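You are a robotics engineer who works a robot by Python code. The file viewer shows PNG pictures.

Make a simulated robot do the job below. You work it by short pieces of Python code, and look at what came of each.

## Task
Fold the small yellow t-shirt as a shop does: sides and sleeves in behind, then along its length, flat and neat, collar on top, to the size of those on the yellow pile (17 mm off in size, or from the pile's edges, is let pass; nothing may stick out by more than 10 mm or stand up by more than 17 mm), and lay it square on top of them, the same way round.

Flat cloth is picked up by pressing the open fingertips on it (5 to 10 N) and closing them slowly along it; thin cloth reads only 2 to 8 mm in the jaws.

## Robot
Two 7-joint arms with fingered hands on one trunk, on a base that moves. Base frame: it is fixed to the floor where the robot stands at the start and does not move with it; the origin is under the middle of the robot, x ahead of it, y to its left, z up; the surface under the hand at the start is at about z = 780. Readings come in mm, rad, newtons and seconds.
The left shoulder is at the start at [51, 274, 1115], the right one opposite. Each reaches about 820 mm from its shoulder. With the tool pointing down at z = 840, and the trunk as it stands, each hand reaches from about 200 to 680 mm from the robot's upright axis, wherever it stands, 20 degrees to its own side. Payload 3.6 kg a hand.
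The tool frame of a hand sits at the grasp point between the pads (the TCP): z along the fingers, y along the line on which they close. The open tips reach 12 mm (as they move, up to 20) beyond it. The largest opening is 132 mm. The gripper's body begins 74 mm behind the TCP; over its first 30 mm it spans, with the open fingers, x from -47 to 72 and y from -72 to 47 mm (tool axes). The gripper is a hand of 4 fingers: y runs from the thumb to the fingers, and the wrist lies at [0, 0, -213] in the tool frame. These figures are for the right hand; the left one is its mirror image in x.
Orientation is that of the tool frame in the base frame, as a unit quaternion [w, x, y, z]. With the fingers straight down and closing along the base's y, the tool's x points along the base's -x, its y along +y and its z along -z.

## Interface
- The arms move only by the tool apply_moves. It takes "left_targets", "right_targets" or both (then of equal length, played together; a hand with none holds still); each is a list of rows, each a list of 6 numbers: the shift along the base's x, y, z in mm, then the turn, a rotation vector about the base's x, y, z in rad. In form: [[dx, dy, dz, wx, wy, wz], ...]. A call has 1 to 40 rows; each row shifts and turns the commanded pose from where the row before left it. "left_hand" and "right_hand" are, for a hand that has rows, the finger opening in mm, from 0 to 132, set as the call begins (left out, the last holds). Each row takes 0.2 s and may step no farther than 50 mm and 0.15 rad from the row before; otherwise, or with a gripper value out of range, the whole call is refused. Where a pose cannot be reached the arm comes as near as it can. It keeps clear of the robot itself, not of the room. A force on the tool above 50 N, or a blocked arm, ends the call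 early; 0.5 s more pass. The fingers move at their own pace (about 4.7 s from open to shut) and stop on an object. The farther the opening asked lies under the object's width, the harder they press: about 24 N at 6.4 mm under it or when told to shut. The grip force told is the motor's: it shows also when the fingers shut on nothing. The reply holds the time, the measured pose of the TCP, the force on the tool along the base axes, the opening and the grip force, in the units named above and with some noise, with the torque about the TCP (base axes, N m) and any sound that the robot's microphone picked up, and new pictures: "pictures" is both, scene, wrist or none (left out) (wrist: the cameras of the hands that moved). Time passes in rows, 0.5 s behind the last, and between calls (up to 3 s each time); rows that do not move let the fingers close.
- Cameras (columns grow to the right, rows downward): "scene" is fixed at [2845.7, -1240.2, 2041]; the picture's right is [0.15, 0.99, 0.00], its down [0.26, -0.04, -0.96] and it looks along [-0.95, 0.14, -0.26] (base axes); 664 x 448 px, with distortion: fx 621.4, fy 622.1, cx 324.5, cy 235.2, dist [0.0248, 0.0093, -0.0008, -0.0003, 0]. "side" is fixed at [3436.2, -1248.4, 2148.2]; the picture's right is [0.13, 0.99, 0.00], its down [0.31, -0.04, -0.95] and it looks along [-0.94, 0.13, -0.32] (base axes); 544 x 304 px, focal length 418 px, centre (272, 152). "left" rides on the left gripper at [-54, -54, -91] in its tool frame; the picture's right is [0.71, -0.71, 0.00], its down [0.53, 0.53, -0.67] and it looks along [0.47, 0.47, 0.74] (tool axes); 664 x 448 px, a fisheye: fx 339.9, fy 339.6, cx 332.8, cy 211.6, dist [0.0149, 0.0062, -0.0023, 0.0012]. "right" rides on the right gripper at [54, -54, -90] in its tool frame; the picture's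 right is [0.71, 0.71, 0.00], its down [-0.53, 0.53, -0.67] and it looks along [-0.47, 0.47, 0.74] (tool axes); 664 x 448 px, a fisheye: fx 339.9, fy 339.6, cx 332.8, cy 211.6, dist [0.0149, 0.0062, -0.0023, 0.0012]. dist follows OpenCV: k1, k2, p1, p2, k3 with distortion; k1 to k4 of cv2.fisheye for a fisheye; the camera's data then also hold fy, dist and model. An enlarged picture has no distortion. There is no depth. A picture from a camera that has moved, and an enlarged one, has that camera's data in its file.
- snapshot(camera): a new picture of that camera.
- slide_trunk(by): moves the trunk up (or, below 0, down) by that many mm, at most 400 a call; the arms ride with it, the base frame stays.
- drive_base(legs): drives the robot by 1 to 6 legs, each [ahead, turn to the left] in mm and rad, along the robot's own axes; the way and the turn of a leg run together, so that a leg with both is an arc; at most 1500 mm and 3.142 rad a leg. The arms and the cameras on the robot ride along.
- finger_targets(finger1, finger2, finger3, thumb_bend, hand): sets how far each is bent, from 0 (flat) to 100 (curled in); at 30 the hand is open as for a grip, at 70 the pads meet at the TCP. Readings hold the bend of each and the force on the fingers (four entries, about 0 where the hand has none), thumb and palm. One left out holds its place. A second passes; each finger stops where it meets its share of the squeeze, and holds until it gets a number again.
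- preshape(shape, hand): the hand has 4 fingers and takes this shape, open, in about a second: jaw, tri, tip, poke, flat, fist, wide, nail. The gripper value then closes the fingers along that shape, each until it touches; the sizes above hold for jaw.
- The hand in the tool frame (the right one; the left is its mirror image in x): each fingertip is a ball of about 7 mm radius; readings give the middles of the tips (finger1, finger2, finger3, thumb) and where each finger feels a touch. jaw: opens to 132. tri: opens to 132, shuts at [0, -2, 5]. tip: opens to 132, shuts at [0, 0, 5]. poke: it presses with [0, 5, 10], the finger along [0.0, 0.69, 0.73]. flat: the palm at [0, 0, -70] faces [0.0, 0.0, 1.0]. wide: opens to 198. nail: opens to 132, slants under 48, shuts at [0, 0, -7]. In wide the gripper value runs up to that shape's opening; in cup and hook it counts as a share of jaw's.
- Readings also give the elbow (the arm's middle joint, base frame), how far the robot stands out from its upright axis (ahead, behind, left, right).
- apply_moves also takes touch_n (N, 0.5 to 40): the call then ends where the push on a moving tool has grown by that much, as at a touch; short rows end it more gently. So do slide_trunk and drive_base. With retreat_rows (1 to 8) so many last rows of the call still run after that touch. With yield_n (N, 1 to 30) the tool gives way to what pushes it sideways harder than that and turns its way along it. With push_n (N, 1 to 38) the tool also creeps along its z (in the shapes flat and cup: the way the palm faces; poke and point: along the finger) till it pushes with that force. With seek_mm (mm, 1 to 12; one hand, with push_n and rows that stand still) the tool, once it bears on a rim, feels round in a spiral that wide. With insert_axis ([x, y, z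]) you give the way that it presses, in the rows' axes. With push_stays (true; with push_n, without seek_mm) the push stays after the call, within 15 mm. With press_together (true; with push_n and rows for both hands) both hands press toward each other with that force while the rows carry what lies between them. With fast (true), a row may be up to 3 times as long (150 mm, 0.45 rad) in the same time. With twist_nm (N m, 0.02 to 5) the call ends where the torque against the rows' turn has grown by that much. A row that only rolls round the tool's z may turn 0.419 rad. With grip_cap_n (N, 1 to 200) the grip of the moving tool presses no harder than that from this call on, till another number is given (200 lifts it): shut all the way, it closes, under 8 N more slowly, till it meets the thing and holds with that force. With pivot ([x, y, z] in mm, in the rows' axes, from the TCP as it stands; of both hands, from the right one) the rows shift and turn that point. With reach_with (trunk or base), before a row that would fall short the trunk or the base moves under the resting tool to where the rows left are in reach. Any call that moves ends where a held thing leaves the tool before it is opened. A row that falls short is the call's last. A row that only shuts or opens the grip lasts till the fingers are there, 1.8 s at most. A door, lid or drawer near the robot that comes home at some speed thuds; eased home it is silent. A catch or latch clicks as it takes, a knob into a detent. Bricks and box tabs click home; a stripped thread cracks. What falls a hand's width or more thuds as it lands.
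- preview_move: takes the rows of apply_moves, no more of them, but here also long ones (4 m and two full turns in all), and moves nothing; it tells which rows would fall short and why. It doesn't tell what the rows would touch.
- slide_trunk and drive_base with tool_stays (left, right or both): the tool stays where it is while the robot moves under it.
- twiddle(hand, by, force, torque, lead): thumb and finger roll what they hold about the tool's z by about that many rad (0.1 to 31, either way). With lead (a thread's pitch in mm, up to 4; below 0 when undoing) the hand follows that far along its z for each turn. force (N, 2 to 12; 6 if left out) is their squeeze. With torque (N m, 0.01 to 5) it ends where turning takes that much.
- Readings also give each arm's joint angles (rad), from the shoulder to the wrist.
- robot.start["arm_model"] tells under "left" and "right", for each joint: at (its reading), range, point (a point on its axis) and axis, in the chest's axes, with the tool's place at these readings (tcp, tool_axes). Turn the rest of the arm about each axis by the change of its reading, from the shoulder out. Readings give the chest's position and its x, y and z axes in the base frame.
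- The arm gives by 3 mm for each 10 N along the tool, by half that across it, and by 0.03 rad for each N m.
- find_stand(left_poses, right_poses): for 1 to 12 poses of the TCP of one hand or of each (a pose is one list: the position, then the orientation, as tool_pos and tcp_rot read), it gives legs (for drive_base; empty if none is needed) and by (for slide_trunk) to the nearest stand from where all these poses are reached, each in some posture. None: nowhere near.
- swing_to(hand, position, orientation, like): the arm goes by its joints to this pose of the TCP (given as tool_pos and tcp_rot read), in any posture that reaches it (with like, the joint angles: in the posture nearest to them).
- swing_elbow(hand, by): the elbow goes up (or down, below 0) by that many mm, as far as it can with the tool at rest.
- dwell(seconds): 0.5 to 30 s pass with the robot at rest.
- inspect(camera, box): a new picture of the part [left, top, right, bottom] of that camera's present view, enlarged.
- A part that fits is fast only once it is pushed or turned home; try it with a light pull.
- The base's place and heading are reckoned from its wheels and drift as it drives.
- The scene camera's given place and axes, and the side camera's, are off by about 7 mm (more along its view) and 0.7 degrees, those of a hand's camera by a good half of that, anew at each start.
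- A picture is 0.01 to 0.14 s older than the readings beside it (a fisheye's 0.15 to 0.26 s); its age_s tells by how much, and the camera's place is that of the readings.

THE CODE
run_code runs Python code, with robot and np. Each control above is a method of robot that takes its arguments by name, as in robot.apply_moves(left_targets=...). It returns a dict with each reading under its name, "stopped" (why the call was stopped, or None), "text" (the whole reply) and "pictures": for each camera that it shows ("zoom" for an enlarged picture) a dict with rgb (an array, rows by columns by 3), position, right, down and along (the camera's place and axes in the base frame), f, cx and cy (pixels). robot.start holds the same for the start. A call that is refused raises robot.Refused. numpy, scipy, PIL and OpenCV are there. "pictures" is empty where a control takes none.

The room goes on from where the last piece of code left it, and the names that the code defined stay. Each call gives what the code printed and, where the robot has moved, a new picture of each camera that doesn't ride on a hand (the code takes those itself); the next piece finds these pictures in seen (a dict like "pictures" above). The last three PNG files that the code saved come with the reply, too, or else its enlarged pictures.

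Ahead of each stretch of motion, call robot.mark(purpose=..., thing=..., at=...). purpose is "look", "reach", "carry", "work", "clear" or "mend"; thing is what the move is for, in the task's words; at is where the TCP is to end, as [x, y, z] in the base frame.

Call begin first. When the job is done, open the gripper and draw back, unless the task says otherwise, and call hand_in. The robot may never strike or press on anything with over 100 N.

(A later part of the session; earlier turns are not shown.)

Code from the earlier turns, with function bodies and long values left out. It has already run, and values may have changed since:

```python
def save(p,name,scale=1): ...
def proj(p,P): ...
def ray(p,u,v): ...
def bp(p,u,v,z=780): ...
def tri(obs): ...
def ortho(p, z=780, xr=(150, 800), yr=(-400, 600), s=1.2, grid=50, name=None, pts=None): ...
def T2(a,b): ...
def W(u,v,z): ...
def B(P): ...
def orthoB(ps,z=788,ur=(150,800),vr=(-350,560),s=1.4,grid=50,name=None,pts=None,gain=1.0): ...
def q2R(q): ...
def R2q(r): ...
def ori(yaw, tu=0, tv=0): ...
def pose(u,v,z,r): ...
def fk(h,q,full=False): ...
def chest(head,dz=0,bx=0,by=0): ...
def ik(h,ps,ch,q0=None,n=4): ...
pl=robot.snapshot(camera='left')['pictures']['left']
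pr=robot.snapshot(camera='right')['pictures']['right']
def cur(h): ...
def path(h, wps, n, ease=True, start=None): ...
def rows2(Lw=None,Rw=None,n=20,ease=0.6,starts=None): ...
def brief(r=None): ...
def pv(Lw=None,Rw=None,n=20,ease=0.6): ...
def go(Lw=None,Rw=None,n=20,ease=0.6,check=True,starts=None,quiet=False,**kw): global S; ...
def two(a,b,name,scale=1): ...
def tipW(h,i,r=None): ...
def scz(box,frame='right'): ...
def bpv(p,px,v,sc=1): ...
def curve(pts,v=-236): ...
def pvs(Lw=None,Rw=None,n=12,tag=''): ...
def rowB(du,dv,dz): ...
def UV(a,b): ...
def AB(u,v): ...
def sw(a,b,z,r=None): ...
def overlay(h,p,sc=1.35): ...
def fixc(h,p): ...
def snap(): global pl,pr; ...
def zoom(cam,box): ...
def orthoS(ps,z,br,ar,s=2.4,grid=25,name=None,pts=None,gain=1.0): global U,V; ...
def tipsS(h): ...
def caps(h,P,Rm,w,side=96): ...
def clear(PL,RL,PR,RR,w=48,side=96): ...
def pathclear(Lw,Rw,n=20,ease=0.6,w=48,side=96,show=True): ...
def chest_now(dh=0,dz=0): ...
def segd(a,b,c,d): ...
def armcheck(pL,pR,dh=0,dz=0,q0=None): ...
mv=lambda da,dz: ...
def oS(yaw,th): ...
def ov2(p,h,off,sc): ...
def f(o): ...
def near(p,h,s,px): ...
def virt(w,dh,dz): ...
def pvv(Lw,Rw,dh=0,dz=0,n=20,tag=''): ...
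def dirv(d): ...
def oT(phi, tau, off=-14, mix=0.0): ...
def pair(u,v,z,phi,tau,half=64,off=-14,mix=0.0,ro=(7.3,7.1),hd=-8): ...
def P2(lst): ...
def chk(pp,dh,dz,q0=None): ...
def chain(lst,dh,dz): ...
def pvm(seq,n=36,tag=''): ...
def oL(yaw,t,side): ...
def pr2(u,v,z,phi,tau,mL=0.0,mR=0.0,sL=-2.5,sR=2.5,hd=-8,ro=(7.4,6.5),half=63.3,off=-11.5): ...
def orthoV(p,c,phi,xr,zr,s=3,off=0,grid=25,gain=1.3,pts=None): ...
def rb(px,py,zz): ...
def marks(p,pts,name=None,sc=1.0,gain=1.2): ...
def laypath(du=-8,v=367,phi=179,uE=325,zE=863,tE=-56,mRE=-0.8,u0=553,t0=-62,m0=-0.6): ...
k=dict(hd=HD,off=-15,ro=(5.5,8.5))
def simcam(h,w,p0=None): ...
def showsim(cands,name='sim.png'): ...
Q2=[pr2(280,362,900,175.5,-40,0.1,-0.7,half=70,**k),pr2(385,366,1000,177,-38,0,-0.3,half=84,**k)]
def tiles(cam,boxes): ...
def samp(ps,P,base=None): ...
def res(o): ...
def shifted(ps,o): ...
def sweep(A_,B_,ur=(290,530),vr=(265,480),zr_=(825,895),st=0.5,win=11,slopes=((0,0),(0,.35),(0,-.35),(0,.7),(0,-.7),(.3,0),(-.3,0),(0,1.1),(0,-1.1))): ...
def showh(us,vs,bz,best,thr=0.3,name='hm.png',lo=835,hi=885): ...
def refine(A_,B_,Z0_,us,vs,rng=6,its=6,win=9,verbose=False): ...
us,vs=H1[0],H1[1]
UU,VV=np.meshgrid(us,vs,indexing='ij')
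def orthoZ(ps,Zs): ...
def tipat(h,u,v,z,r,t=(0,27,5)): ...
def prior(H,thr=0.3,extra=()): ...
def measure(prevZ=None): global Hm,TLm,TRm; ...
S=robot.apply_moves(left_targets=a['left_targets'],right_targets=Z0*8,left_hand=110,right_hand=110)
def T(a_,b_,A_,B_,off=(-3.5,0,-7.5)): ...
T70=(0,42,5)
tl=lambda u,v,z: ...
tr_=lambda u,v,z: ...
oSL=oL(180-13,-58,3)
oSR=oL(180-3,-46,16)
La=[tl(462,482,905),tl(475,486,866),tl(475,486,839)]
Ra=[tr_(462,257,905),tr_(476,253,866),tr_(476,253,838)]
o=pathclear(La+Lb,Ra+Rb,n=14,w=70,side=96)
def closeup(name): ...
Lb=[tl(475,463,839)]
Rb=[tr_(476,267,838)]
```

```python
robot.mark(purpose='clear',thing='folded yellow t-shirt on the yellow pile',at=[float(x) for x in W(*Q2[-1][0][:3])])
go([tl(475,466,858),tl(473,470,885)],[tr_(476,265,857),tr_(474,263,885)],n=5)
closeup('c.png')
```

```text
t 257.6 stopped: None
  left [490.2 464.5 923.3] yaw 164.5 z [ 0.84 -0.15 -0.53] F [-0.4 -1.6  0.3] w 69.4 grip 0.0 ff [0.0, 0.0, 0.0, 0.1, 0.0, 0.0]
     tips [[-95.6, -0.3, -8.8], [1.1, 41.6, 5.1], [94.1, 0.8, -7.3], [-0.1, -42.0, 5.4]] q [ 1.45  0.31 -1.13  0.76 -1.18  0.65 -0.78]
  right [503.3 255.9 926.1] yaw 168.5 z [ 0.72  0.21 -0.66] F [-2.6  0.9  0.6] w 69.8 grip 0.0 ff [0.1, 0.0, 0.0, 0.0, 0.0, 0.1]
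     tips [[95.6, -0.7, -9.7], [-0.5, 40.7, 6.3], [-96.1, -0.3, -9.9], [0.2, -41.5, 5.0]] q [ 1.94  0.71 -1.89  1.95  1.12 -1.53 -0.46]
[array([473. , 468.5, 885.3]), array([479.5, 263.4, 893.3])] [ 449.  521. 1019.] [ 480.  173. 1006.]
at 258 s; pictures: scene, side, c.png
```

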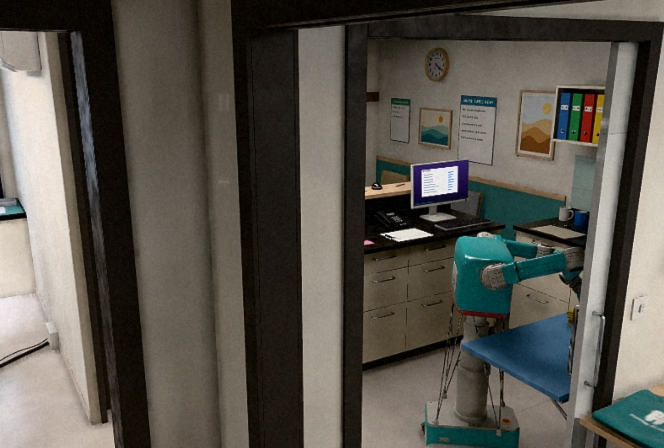

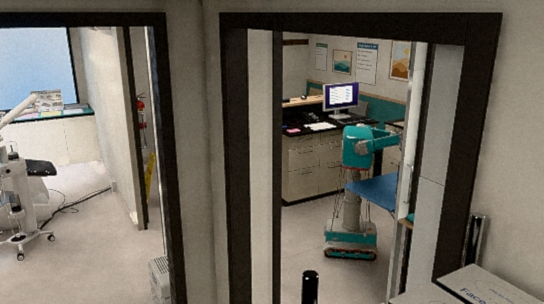

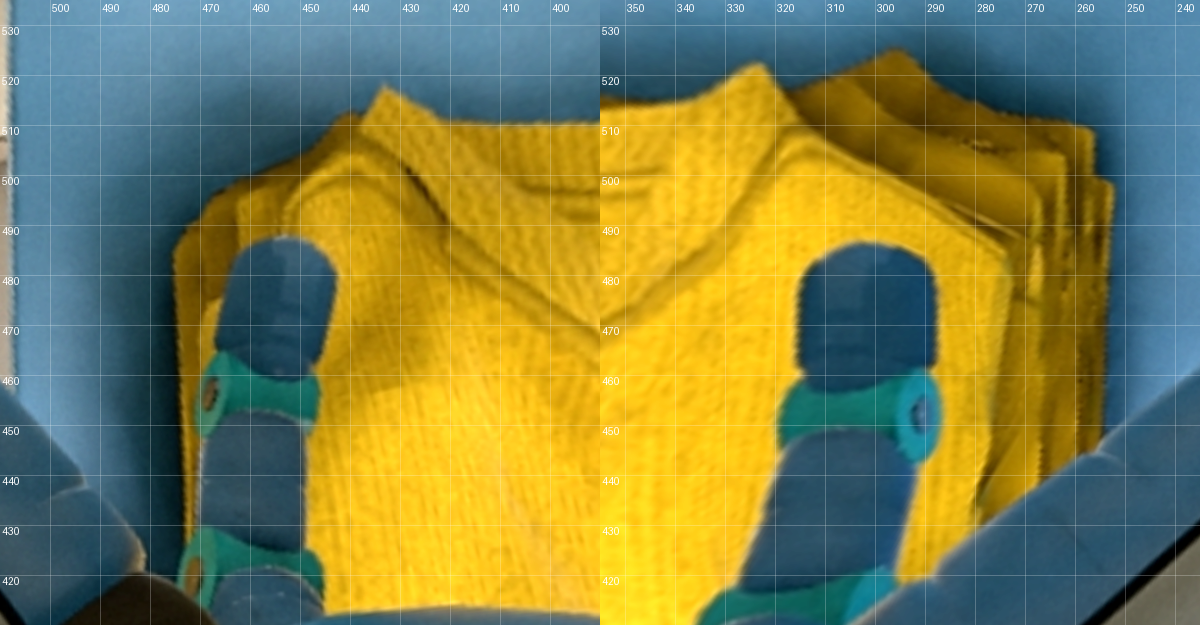

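```python
Lw,Rw=P2([pr2(372,366,1005,177,-38,0,-0.3,half=86,**k)])
o=pathclear(Lw,Rw,n=9,w=110,side=96); assert min(o)[0]>8
go(Lw,Rw,n=9,left_hand=125,right_hand=125)
robot.dwell(seconds=1.0)
measure()
```

```text
[26.2, 25.4, 24.6, 24.2, 24.6, 25.9, 27.1, 27.5, 27.8, 27.5] (24.2, 'f+x', 'f-x') (27.5, 'f+x', 'f-x')
t 260.1 stopped: None
  left [ 376.6  451.7 1004.5] yaw 159.3 z [ 0.6  -0.07 -0.79] F [-0.2 -1.1  0.2] w 123.8 grip 0.0 ff [0.0, 0.0, 0.0, 0.1, 0.0, 0.0]
     tips [[-95.6, -0.3, -8.8], [0.2, 69.1, 5.1], [94.1, 0.8, -7.3], [-0.1, -68.5, 5.4]] q [ 1.73  0.71 -1.39  1.32 -1.29  0.92 -0.31]
  right [ 371.   284.  1013.2] yaw 156.5 z [ 0.63  0.06 -0.78] F [-2.   0.5  0.3] w 125.1 grip 0.2 ff [0.0, 0.0, 0.0, 0.0, 0.1, 0.0]
     tips [[95.6, -0.7, -9.7], [-0.1, 69.0, 4.9], [-96.1, -0.3, -9.9], [-0.5, -69.4, 4.4]] q [ 2.1   0.46 -1.62  1.67  1.58 -1.76 -0.36]
at 261 s; pictures: scene, side, o.png, hm.png, z.png
```

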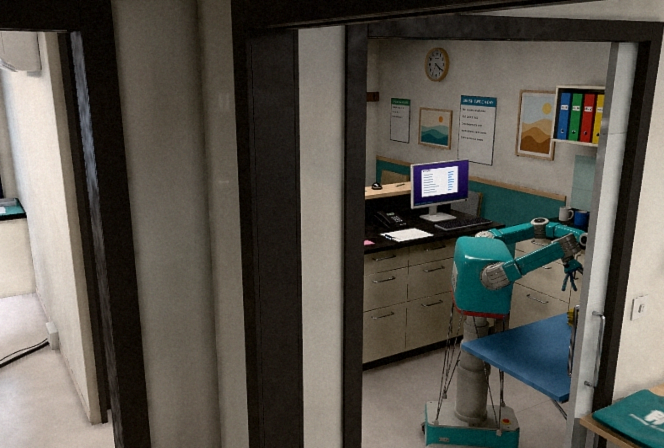

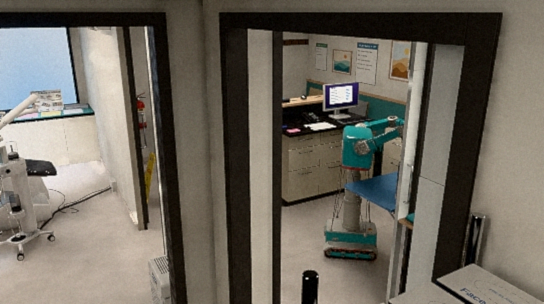

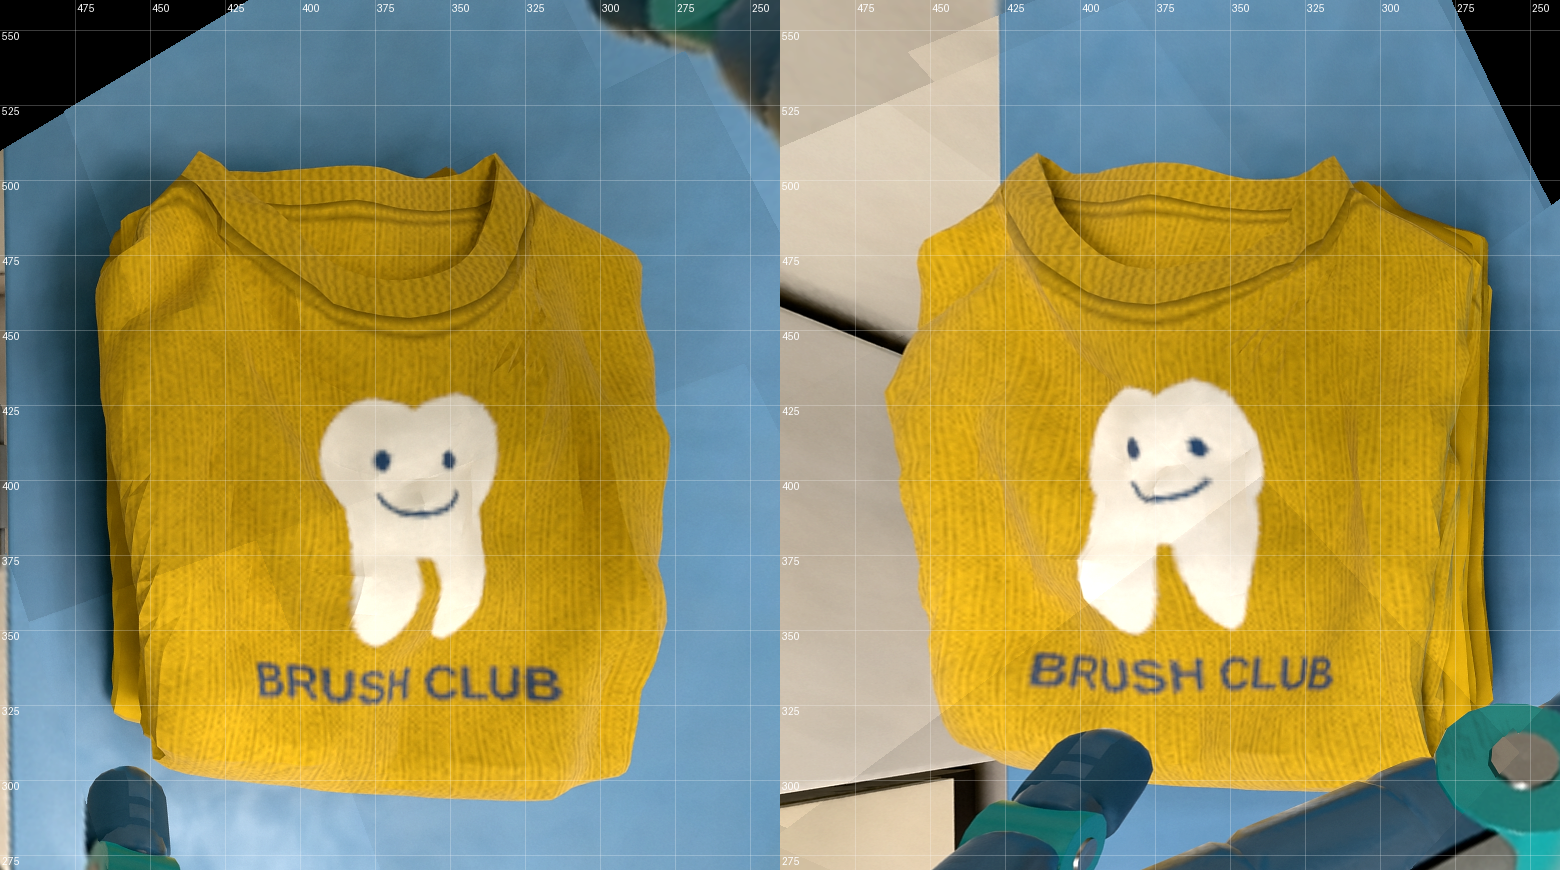

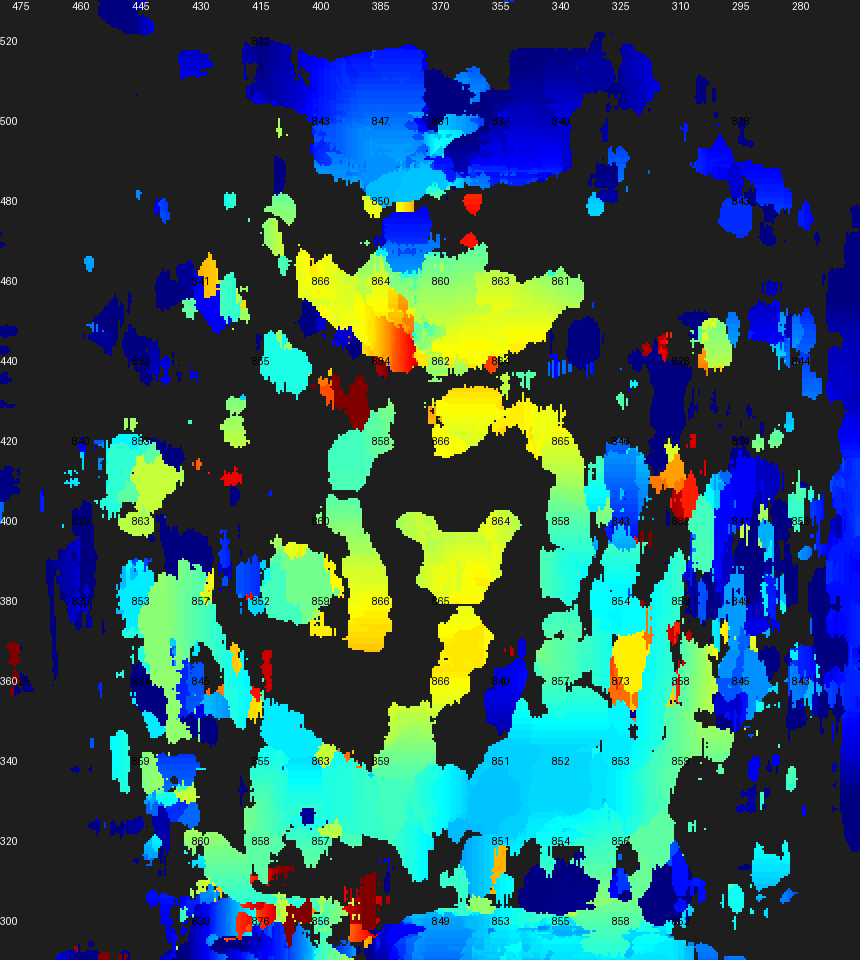

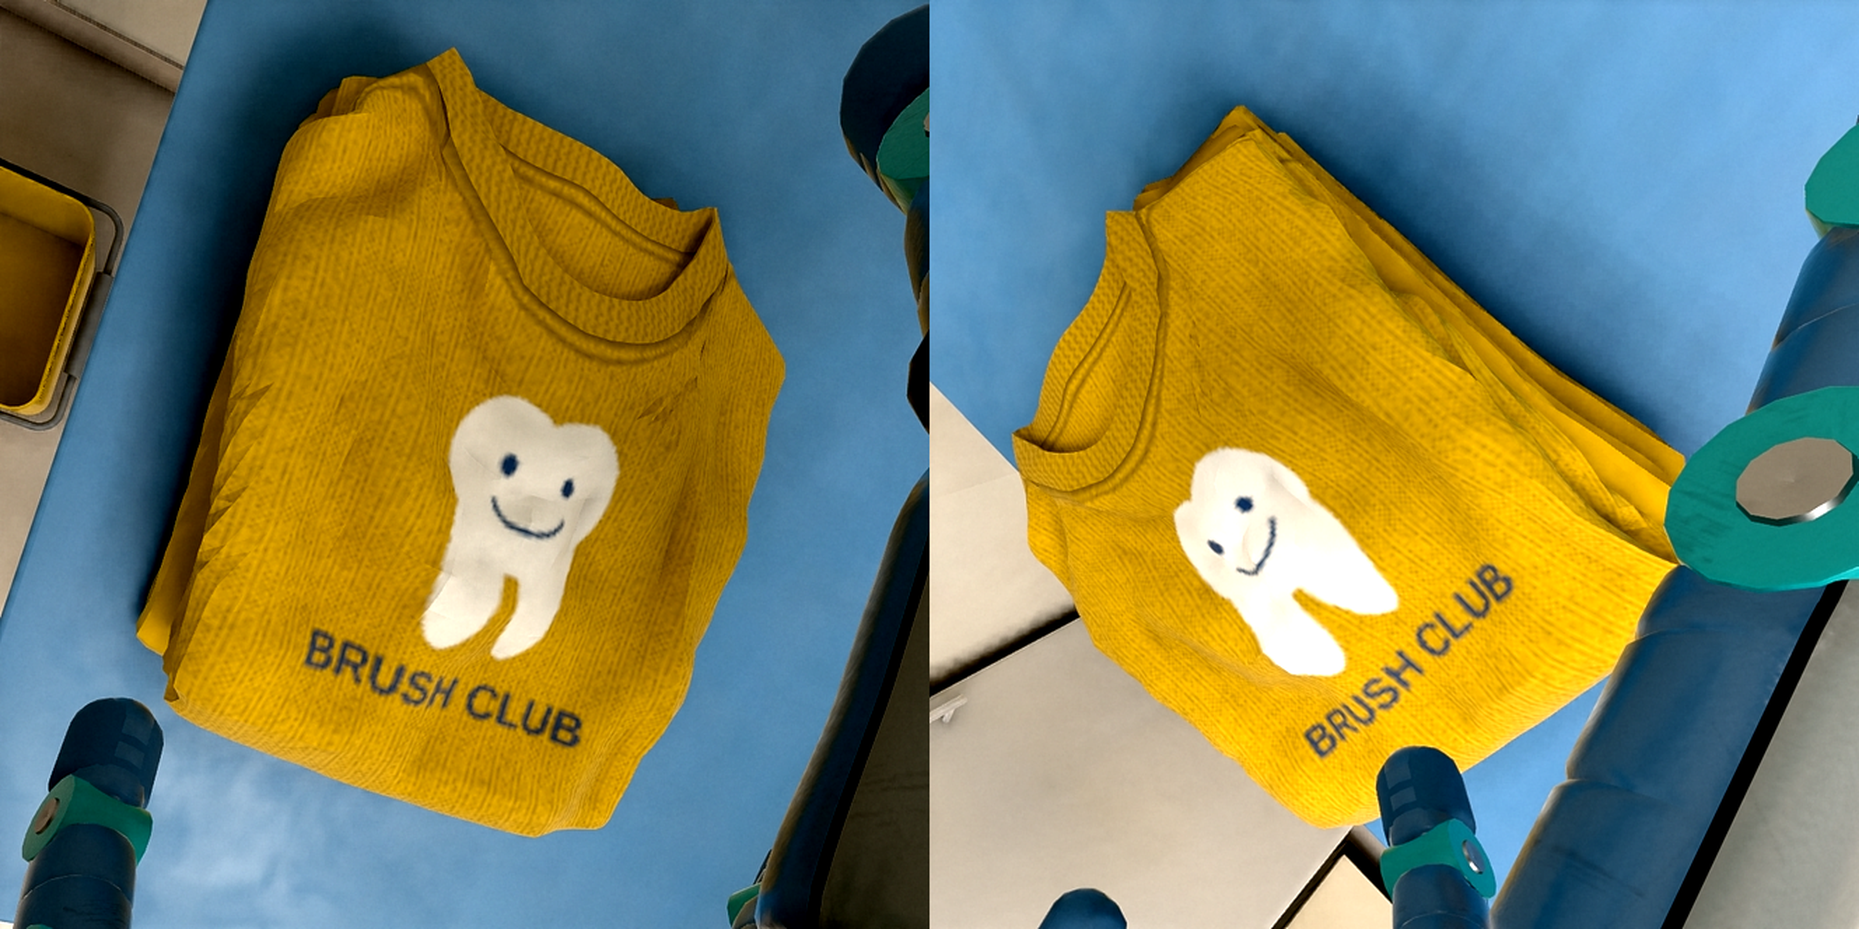

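```python
ex=[(505,400,842),(490,385,849),(495,350,839),(480,295,843),(460,295,848),(480,445,854),(460,400,866),(460,370,861),(460,345,862),(440,380,865),(440,355,866),(428,365,867),(420,340,865),(440,410,855),(420,390,858),(410,443,863),(400,360,865),(380,388,867),(370,365,867),(380,405,859),(380,435,859),(380,338,857),(380,322,854),(360,308,859),(340,345,852),(335,390,857),(330,412,857),(320,430,860),(320,320,857),(300,360,852),(300,320,856),(440,320,852),(410,298,862),(380,295,858),(345,295,860),(445,440,854),(350,435,860),(350,410,853),(350,378,863)]
TRms=shifted(TRm,(-3.5,0,-7.5))
Zs3,c3=refine(TLm,TRms,prior(Hm,extra=ex),us,vs,rng=5,its=6)
showh(us,vs,Zs3,c3,thr=0.2); two(orthoZ(TLm,Zs3),orthoZ(TRms,Zs3),'o.png')
m=(UU>305)&(UU<495)&(VV>287)&(VV<452); print((c3[m]>0.2).mean(),np.percentile(Zs3[m],[10,25,50,75,90,99,100]))
z=scz([545,305,600,347],'left'); save(z,'s.png',1.2)
print(robot.snapshot(camera='side')['text'][-300:])
```

```text
0.7144621504358775 [850.81279126 854.30090066 858.1642365  862.23827634 865.48535835
 869.11757545 872.4313897 ]
taken
at 261 s; pictures: hm.png, o.png, s.png
```

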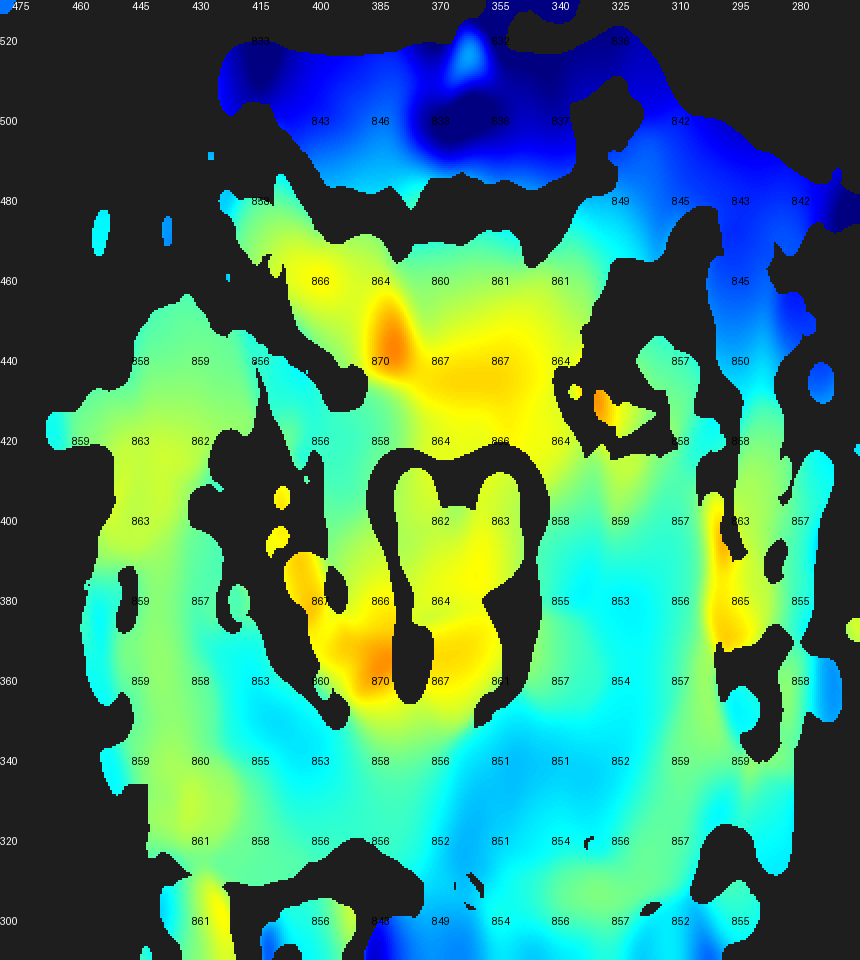

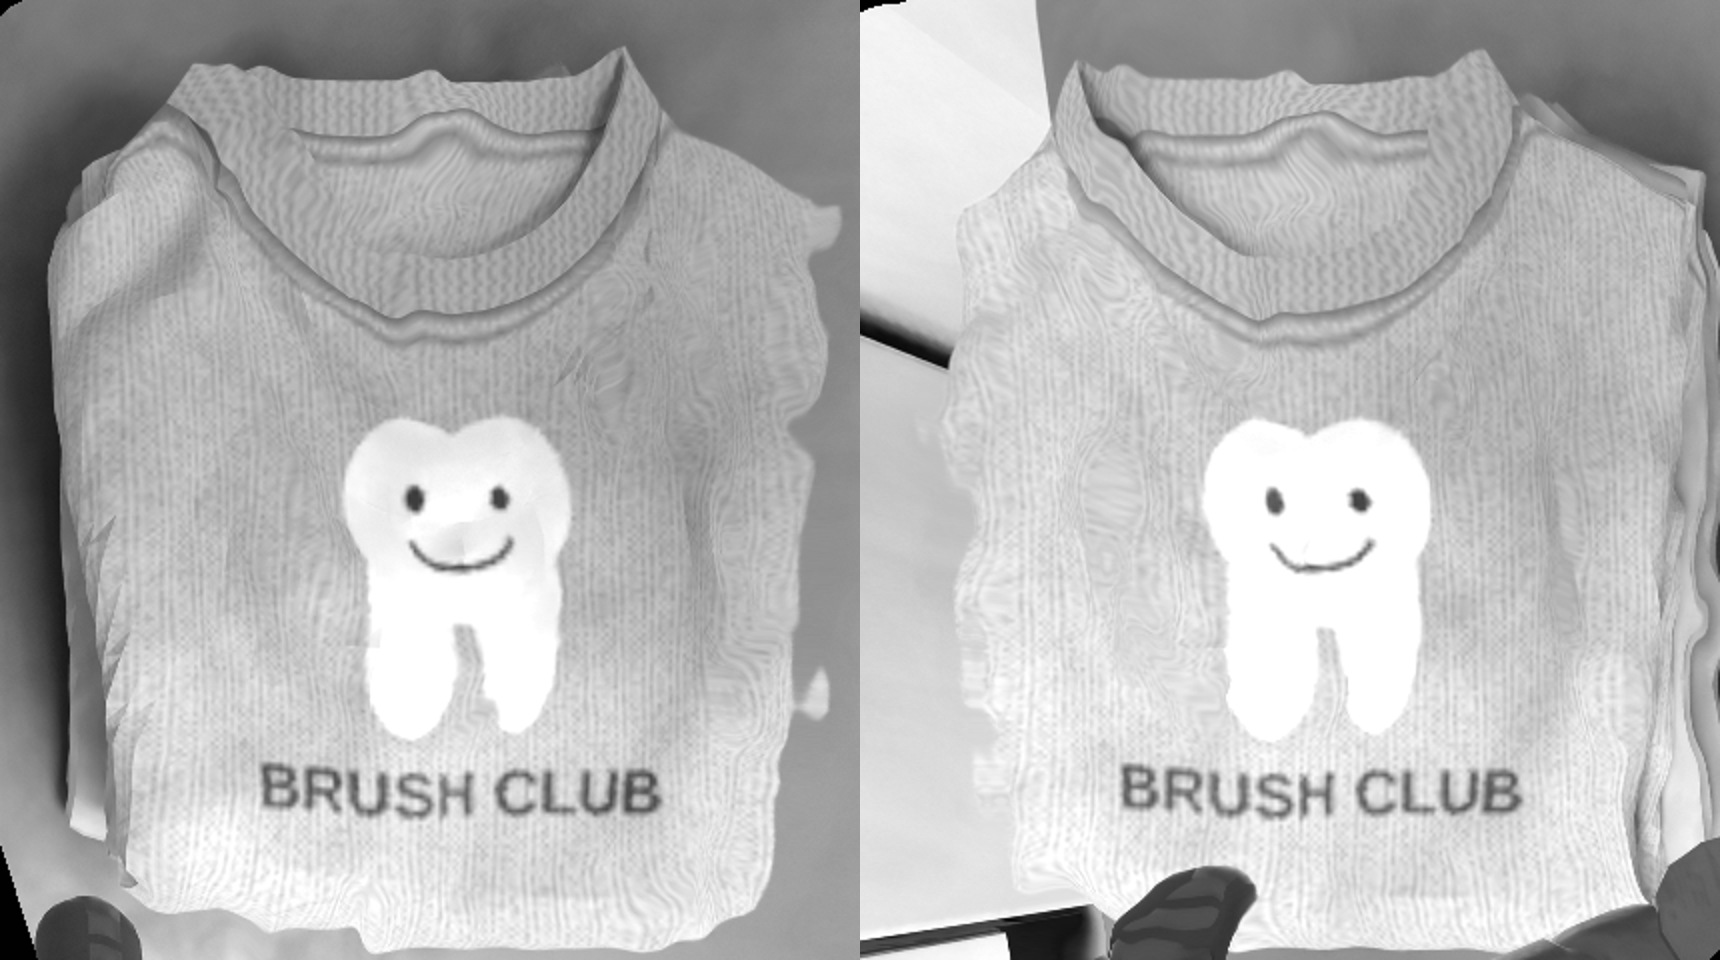

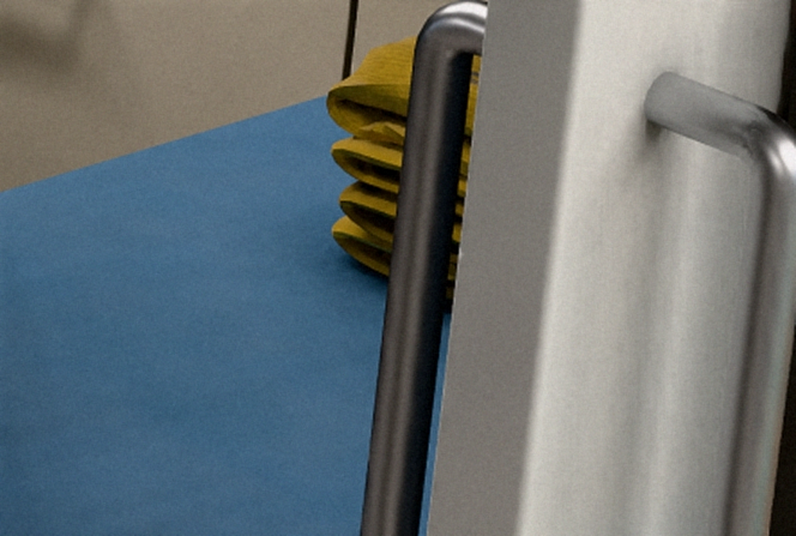

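```python
Lw,Rw=P2([pr2(325,350,1075,177,-36,0,-0.4,half=100,**k)])
o=pathclear(Lw,Rw,n=7,w=125,side=96); assert min(o)[0]>8
robot.mark(purpose='clear',thing='folded yellow t-shirt on the yellow pile',at=[float(x) for x in W(*Lw[0][:3])])
go(Lw,Rw,n=7)
snap(); two(pl,pr,'h.png',1.3)
a=orthoB([pl,zoom('left',[230,20,460,250])],855,(270,560),(240,500),s=2.6,grid=25,gain=1.3); b=orthoB([pr,zoom('right',[280,20,540,280])],863,(270,560),(240,500),s=2.6,grid=25,gain=1.3)
two(a,b,'o.png'); print(S['text'][-260:])
```

```text
[26.7, 27.5, 28.7, 30.2, 31.8, 33.3, 34.9, 35.7] (26.7, 'f+x', 'f-x') (35.7, 'f+x', 'f-x')
t 263.5 stopped: None
  left [ 330.   450.3 1075. ] yaw 159.5 z [ 0.58 -0.07 -0.81] F [-0.3 -1.1  0.2] w 123.8 grip 0.0 ff [0.0, 0.0, 0.1, 0.1, 0.0, 0.1]
     tips [[-95.6, -0.3, -8.8], [0.2, 69.1, 5.1], [94.1, 0.8, -7.3], [-0.1, -68.5, 5.4]] q [ 1.82  0.85 -1.33  1.42 -1.2   1.07 -0.3 ]
  right [ 324.3  254.2 1083.9] yaw 156.8 z [ 0.6   0.07 -0.8 ] F [-2.2  0.4  0.6] w 125.1 grip 0.1 ff [0.0, 0.1, 0.0, 0.1, 0.1, 0.1]
     tips [[95.6, -0.7, -9.7], [-0.1, 69.0, 4.9], [-96.1, -0.3, -9.9], [-0.5, -69.4, 4.4]] q [ 2.33  0.49 -1.6   1.7   1.83 -1.75 -0.35]
63.0, 312.0]
robot x, y, heading: [48.5, -30.8, 1.317]
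stands out: [670.0, 260.0, 450.0, 340.0]
chest position: [55.4, -18.1, 1086.0]
chest axes: [[0.2514, 0.9662, -0.0563], [-0.9678, 0.2518, 0.0], [0.0141, 0.0545, 0.9984]]
stops so far: 1, the hardest at 54 N
at 264 s; pictures: scene, side, h.png, o.png
```

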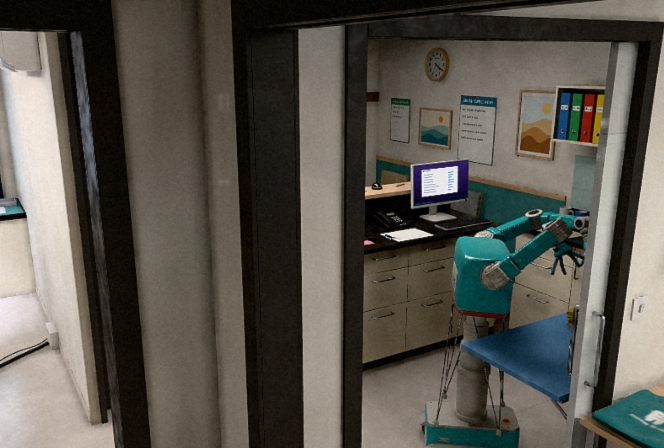

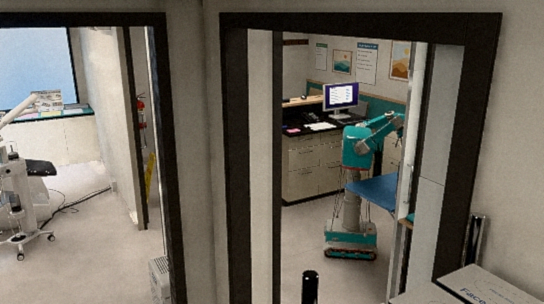

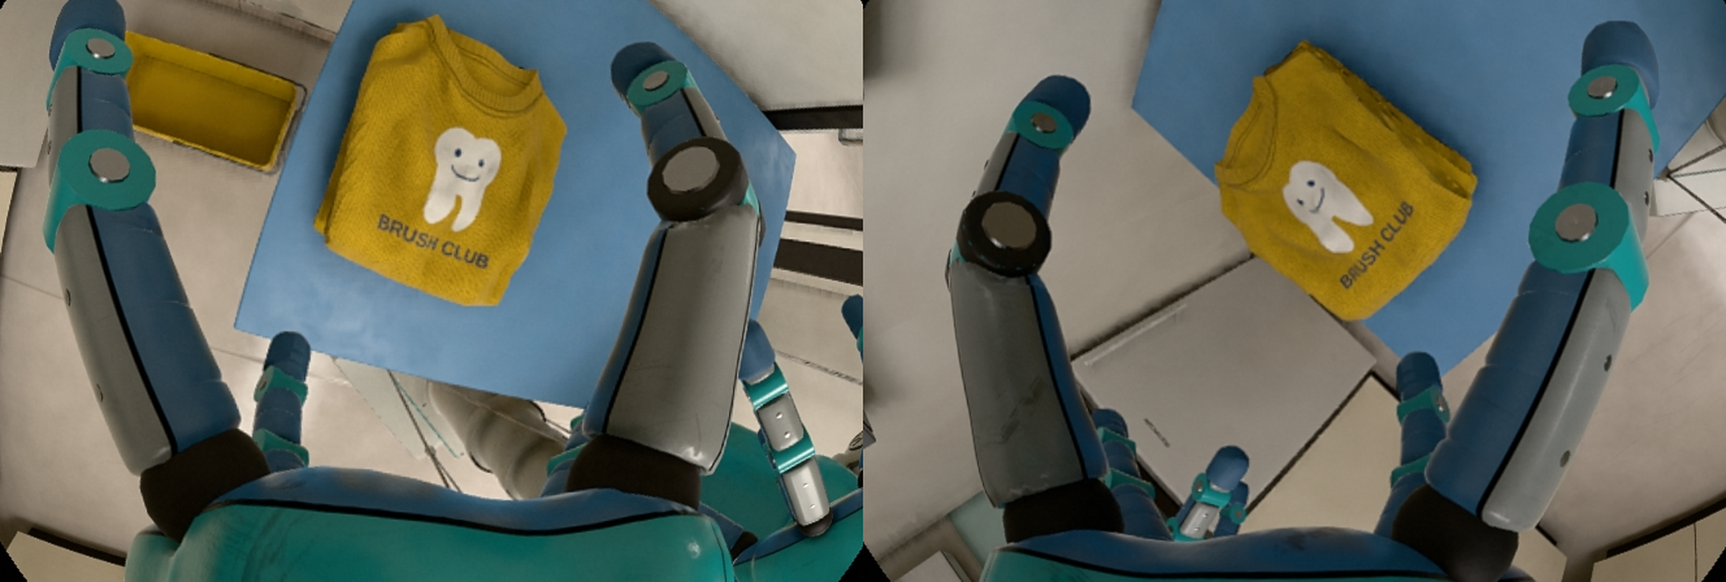

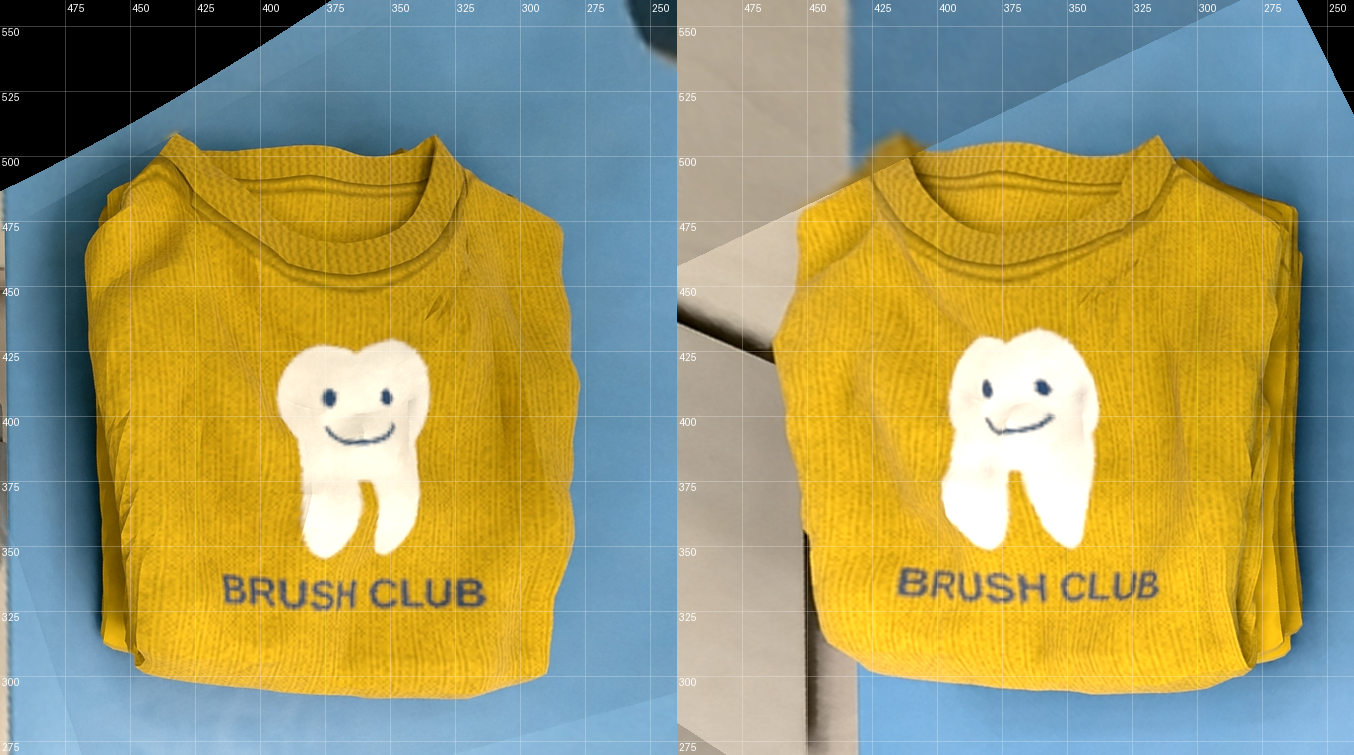

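Request:
hand_in()

```text
Handed in.
```

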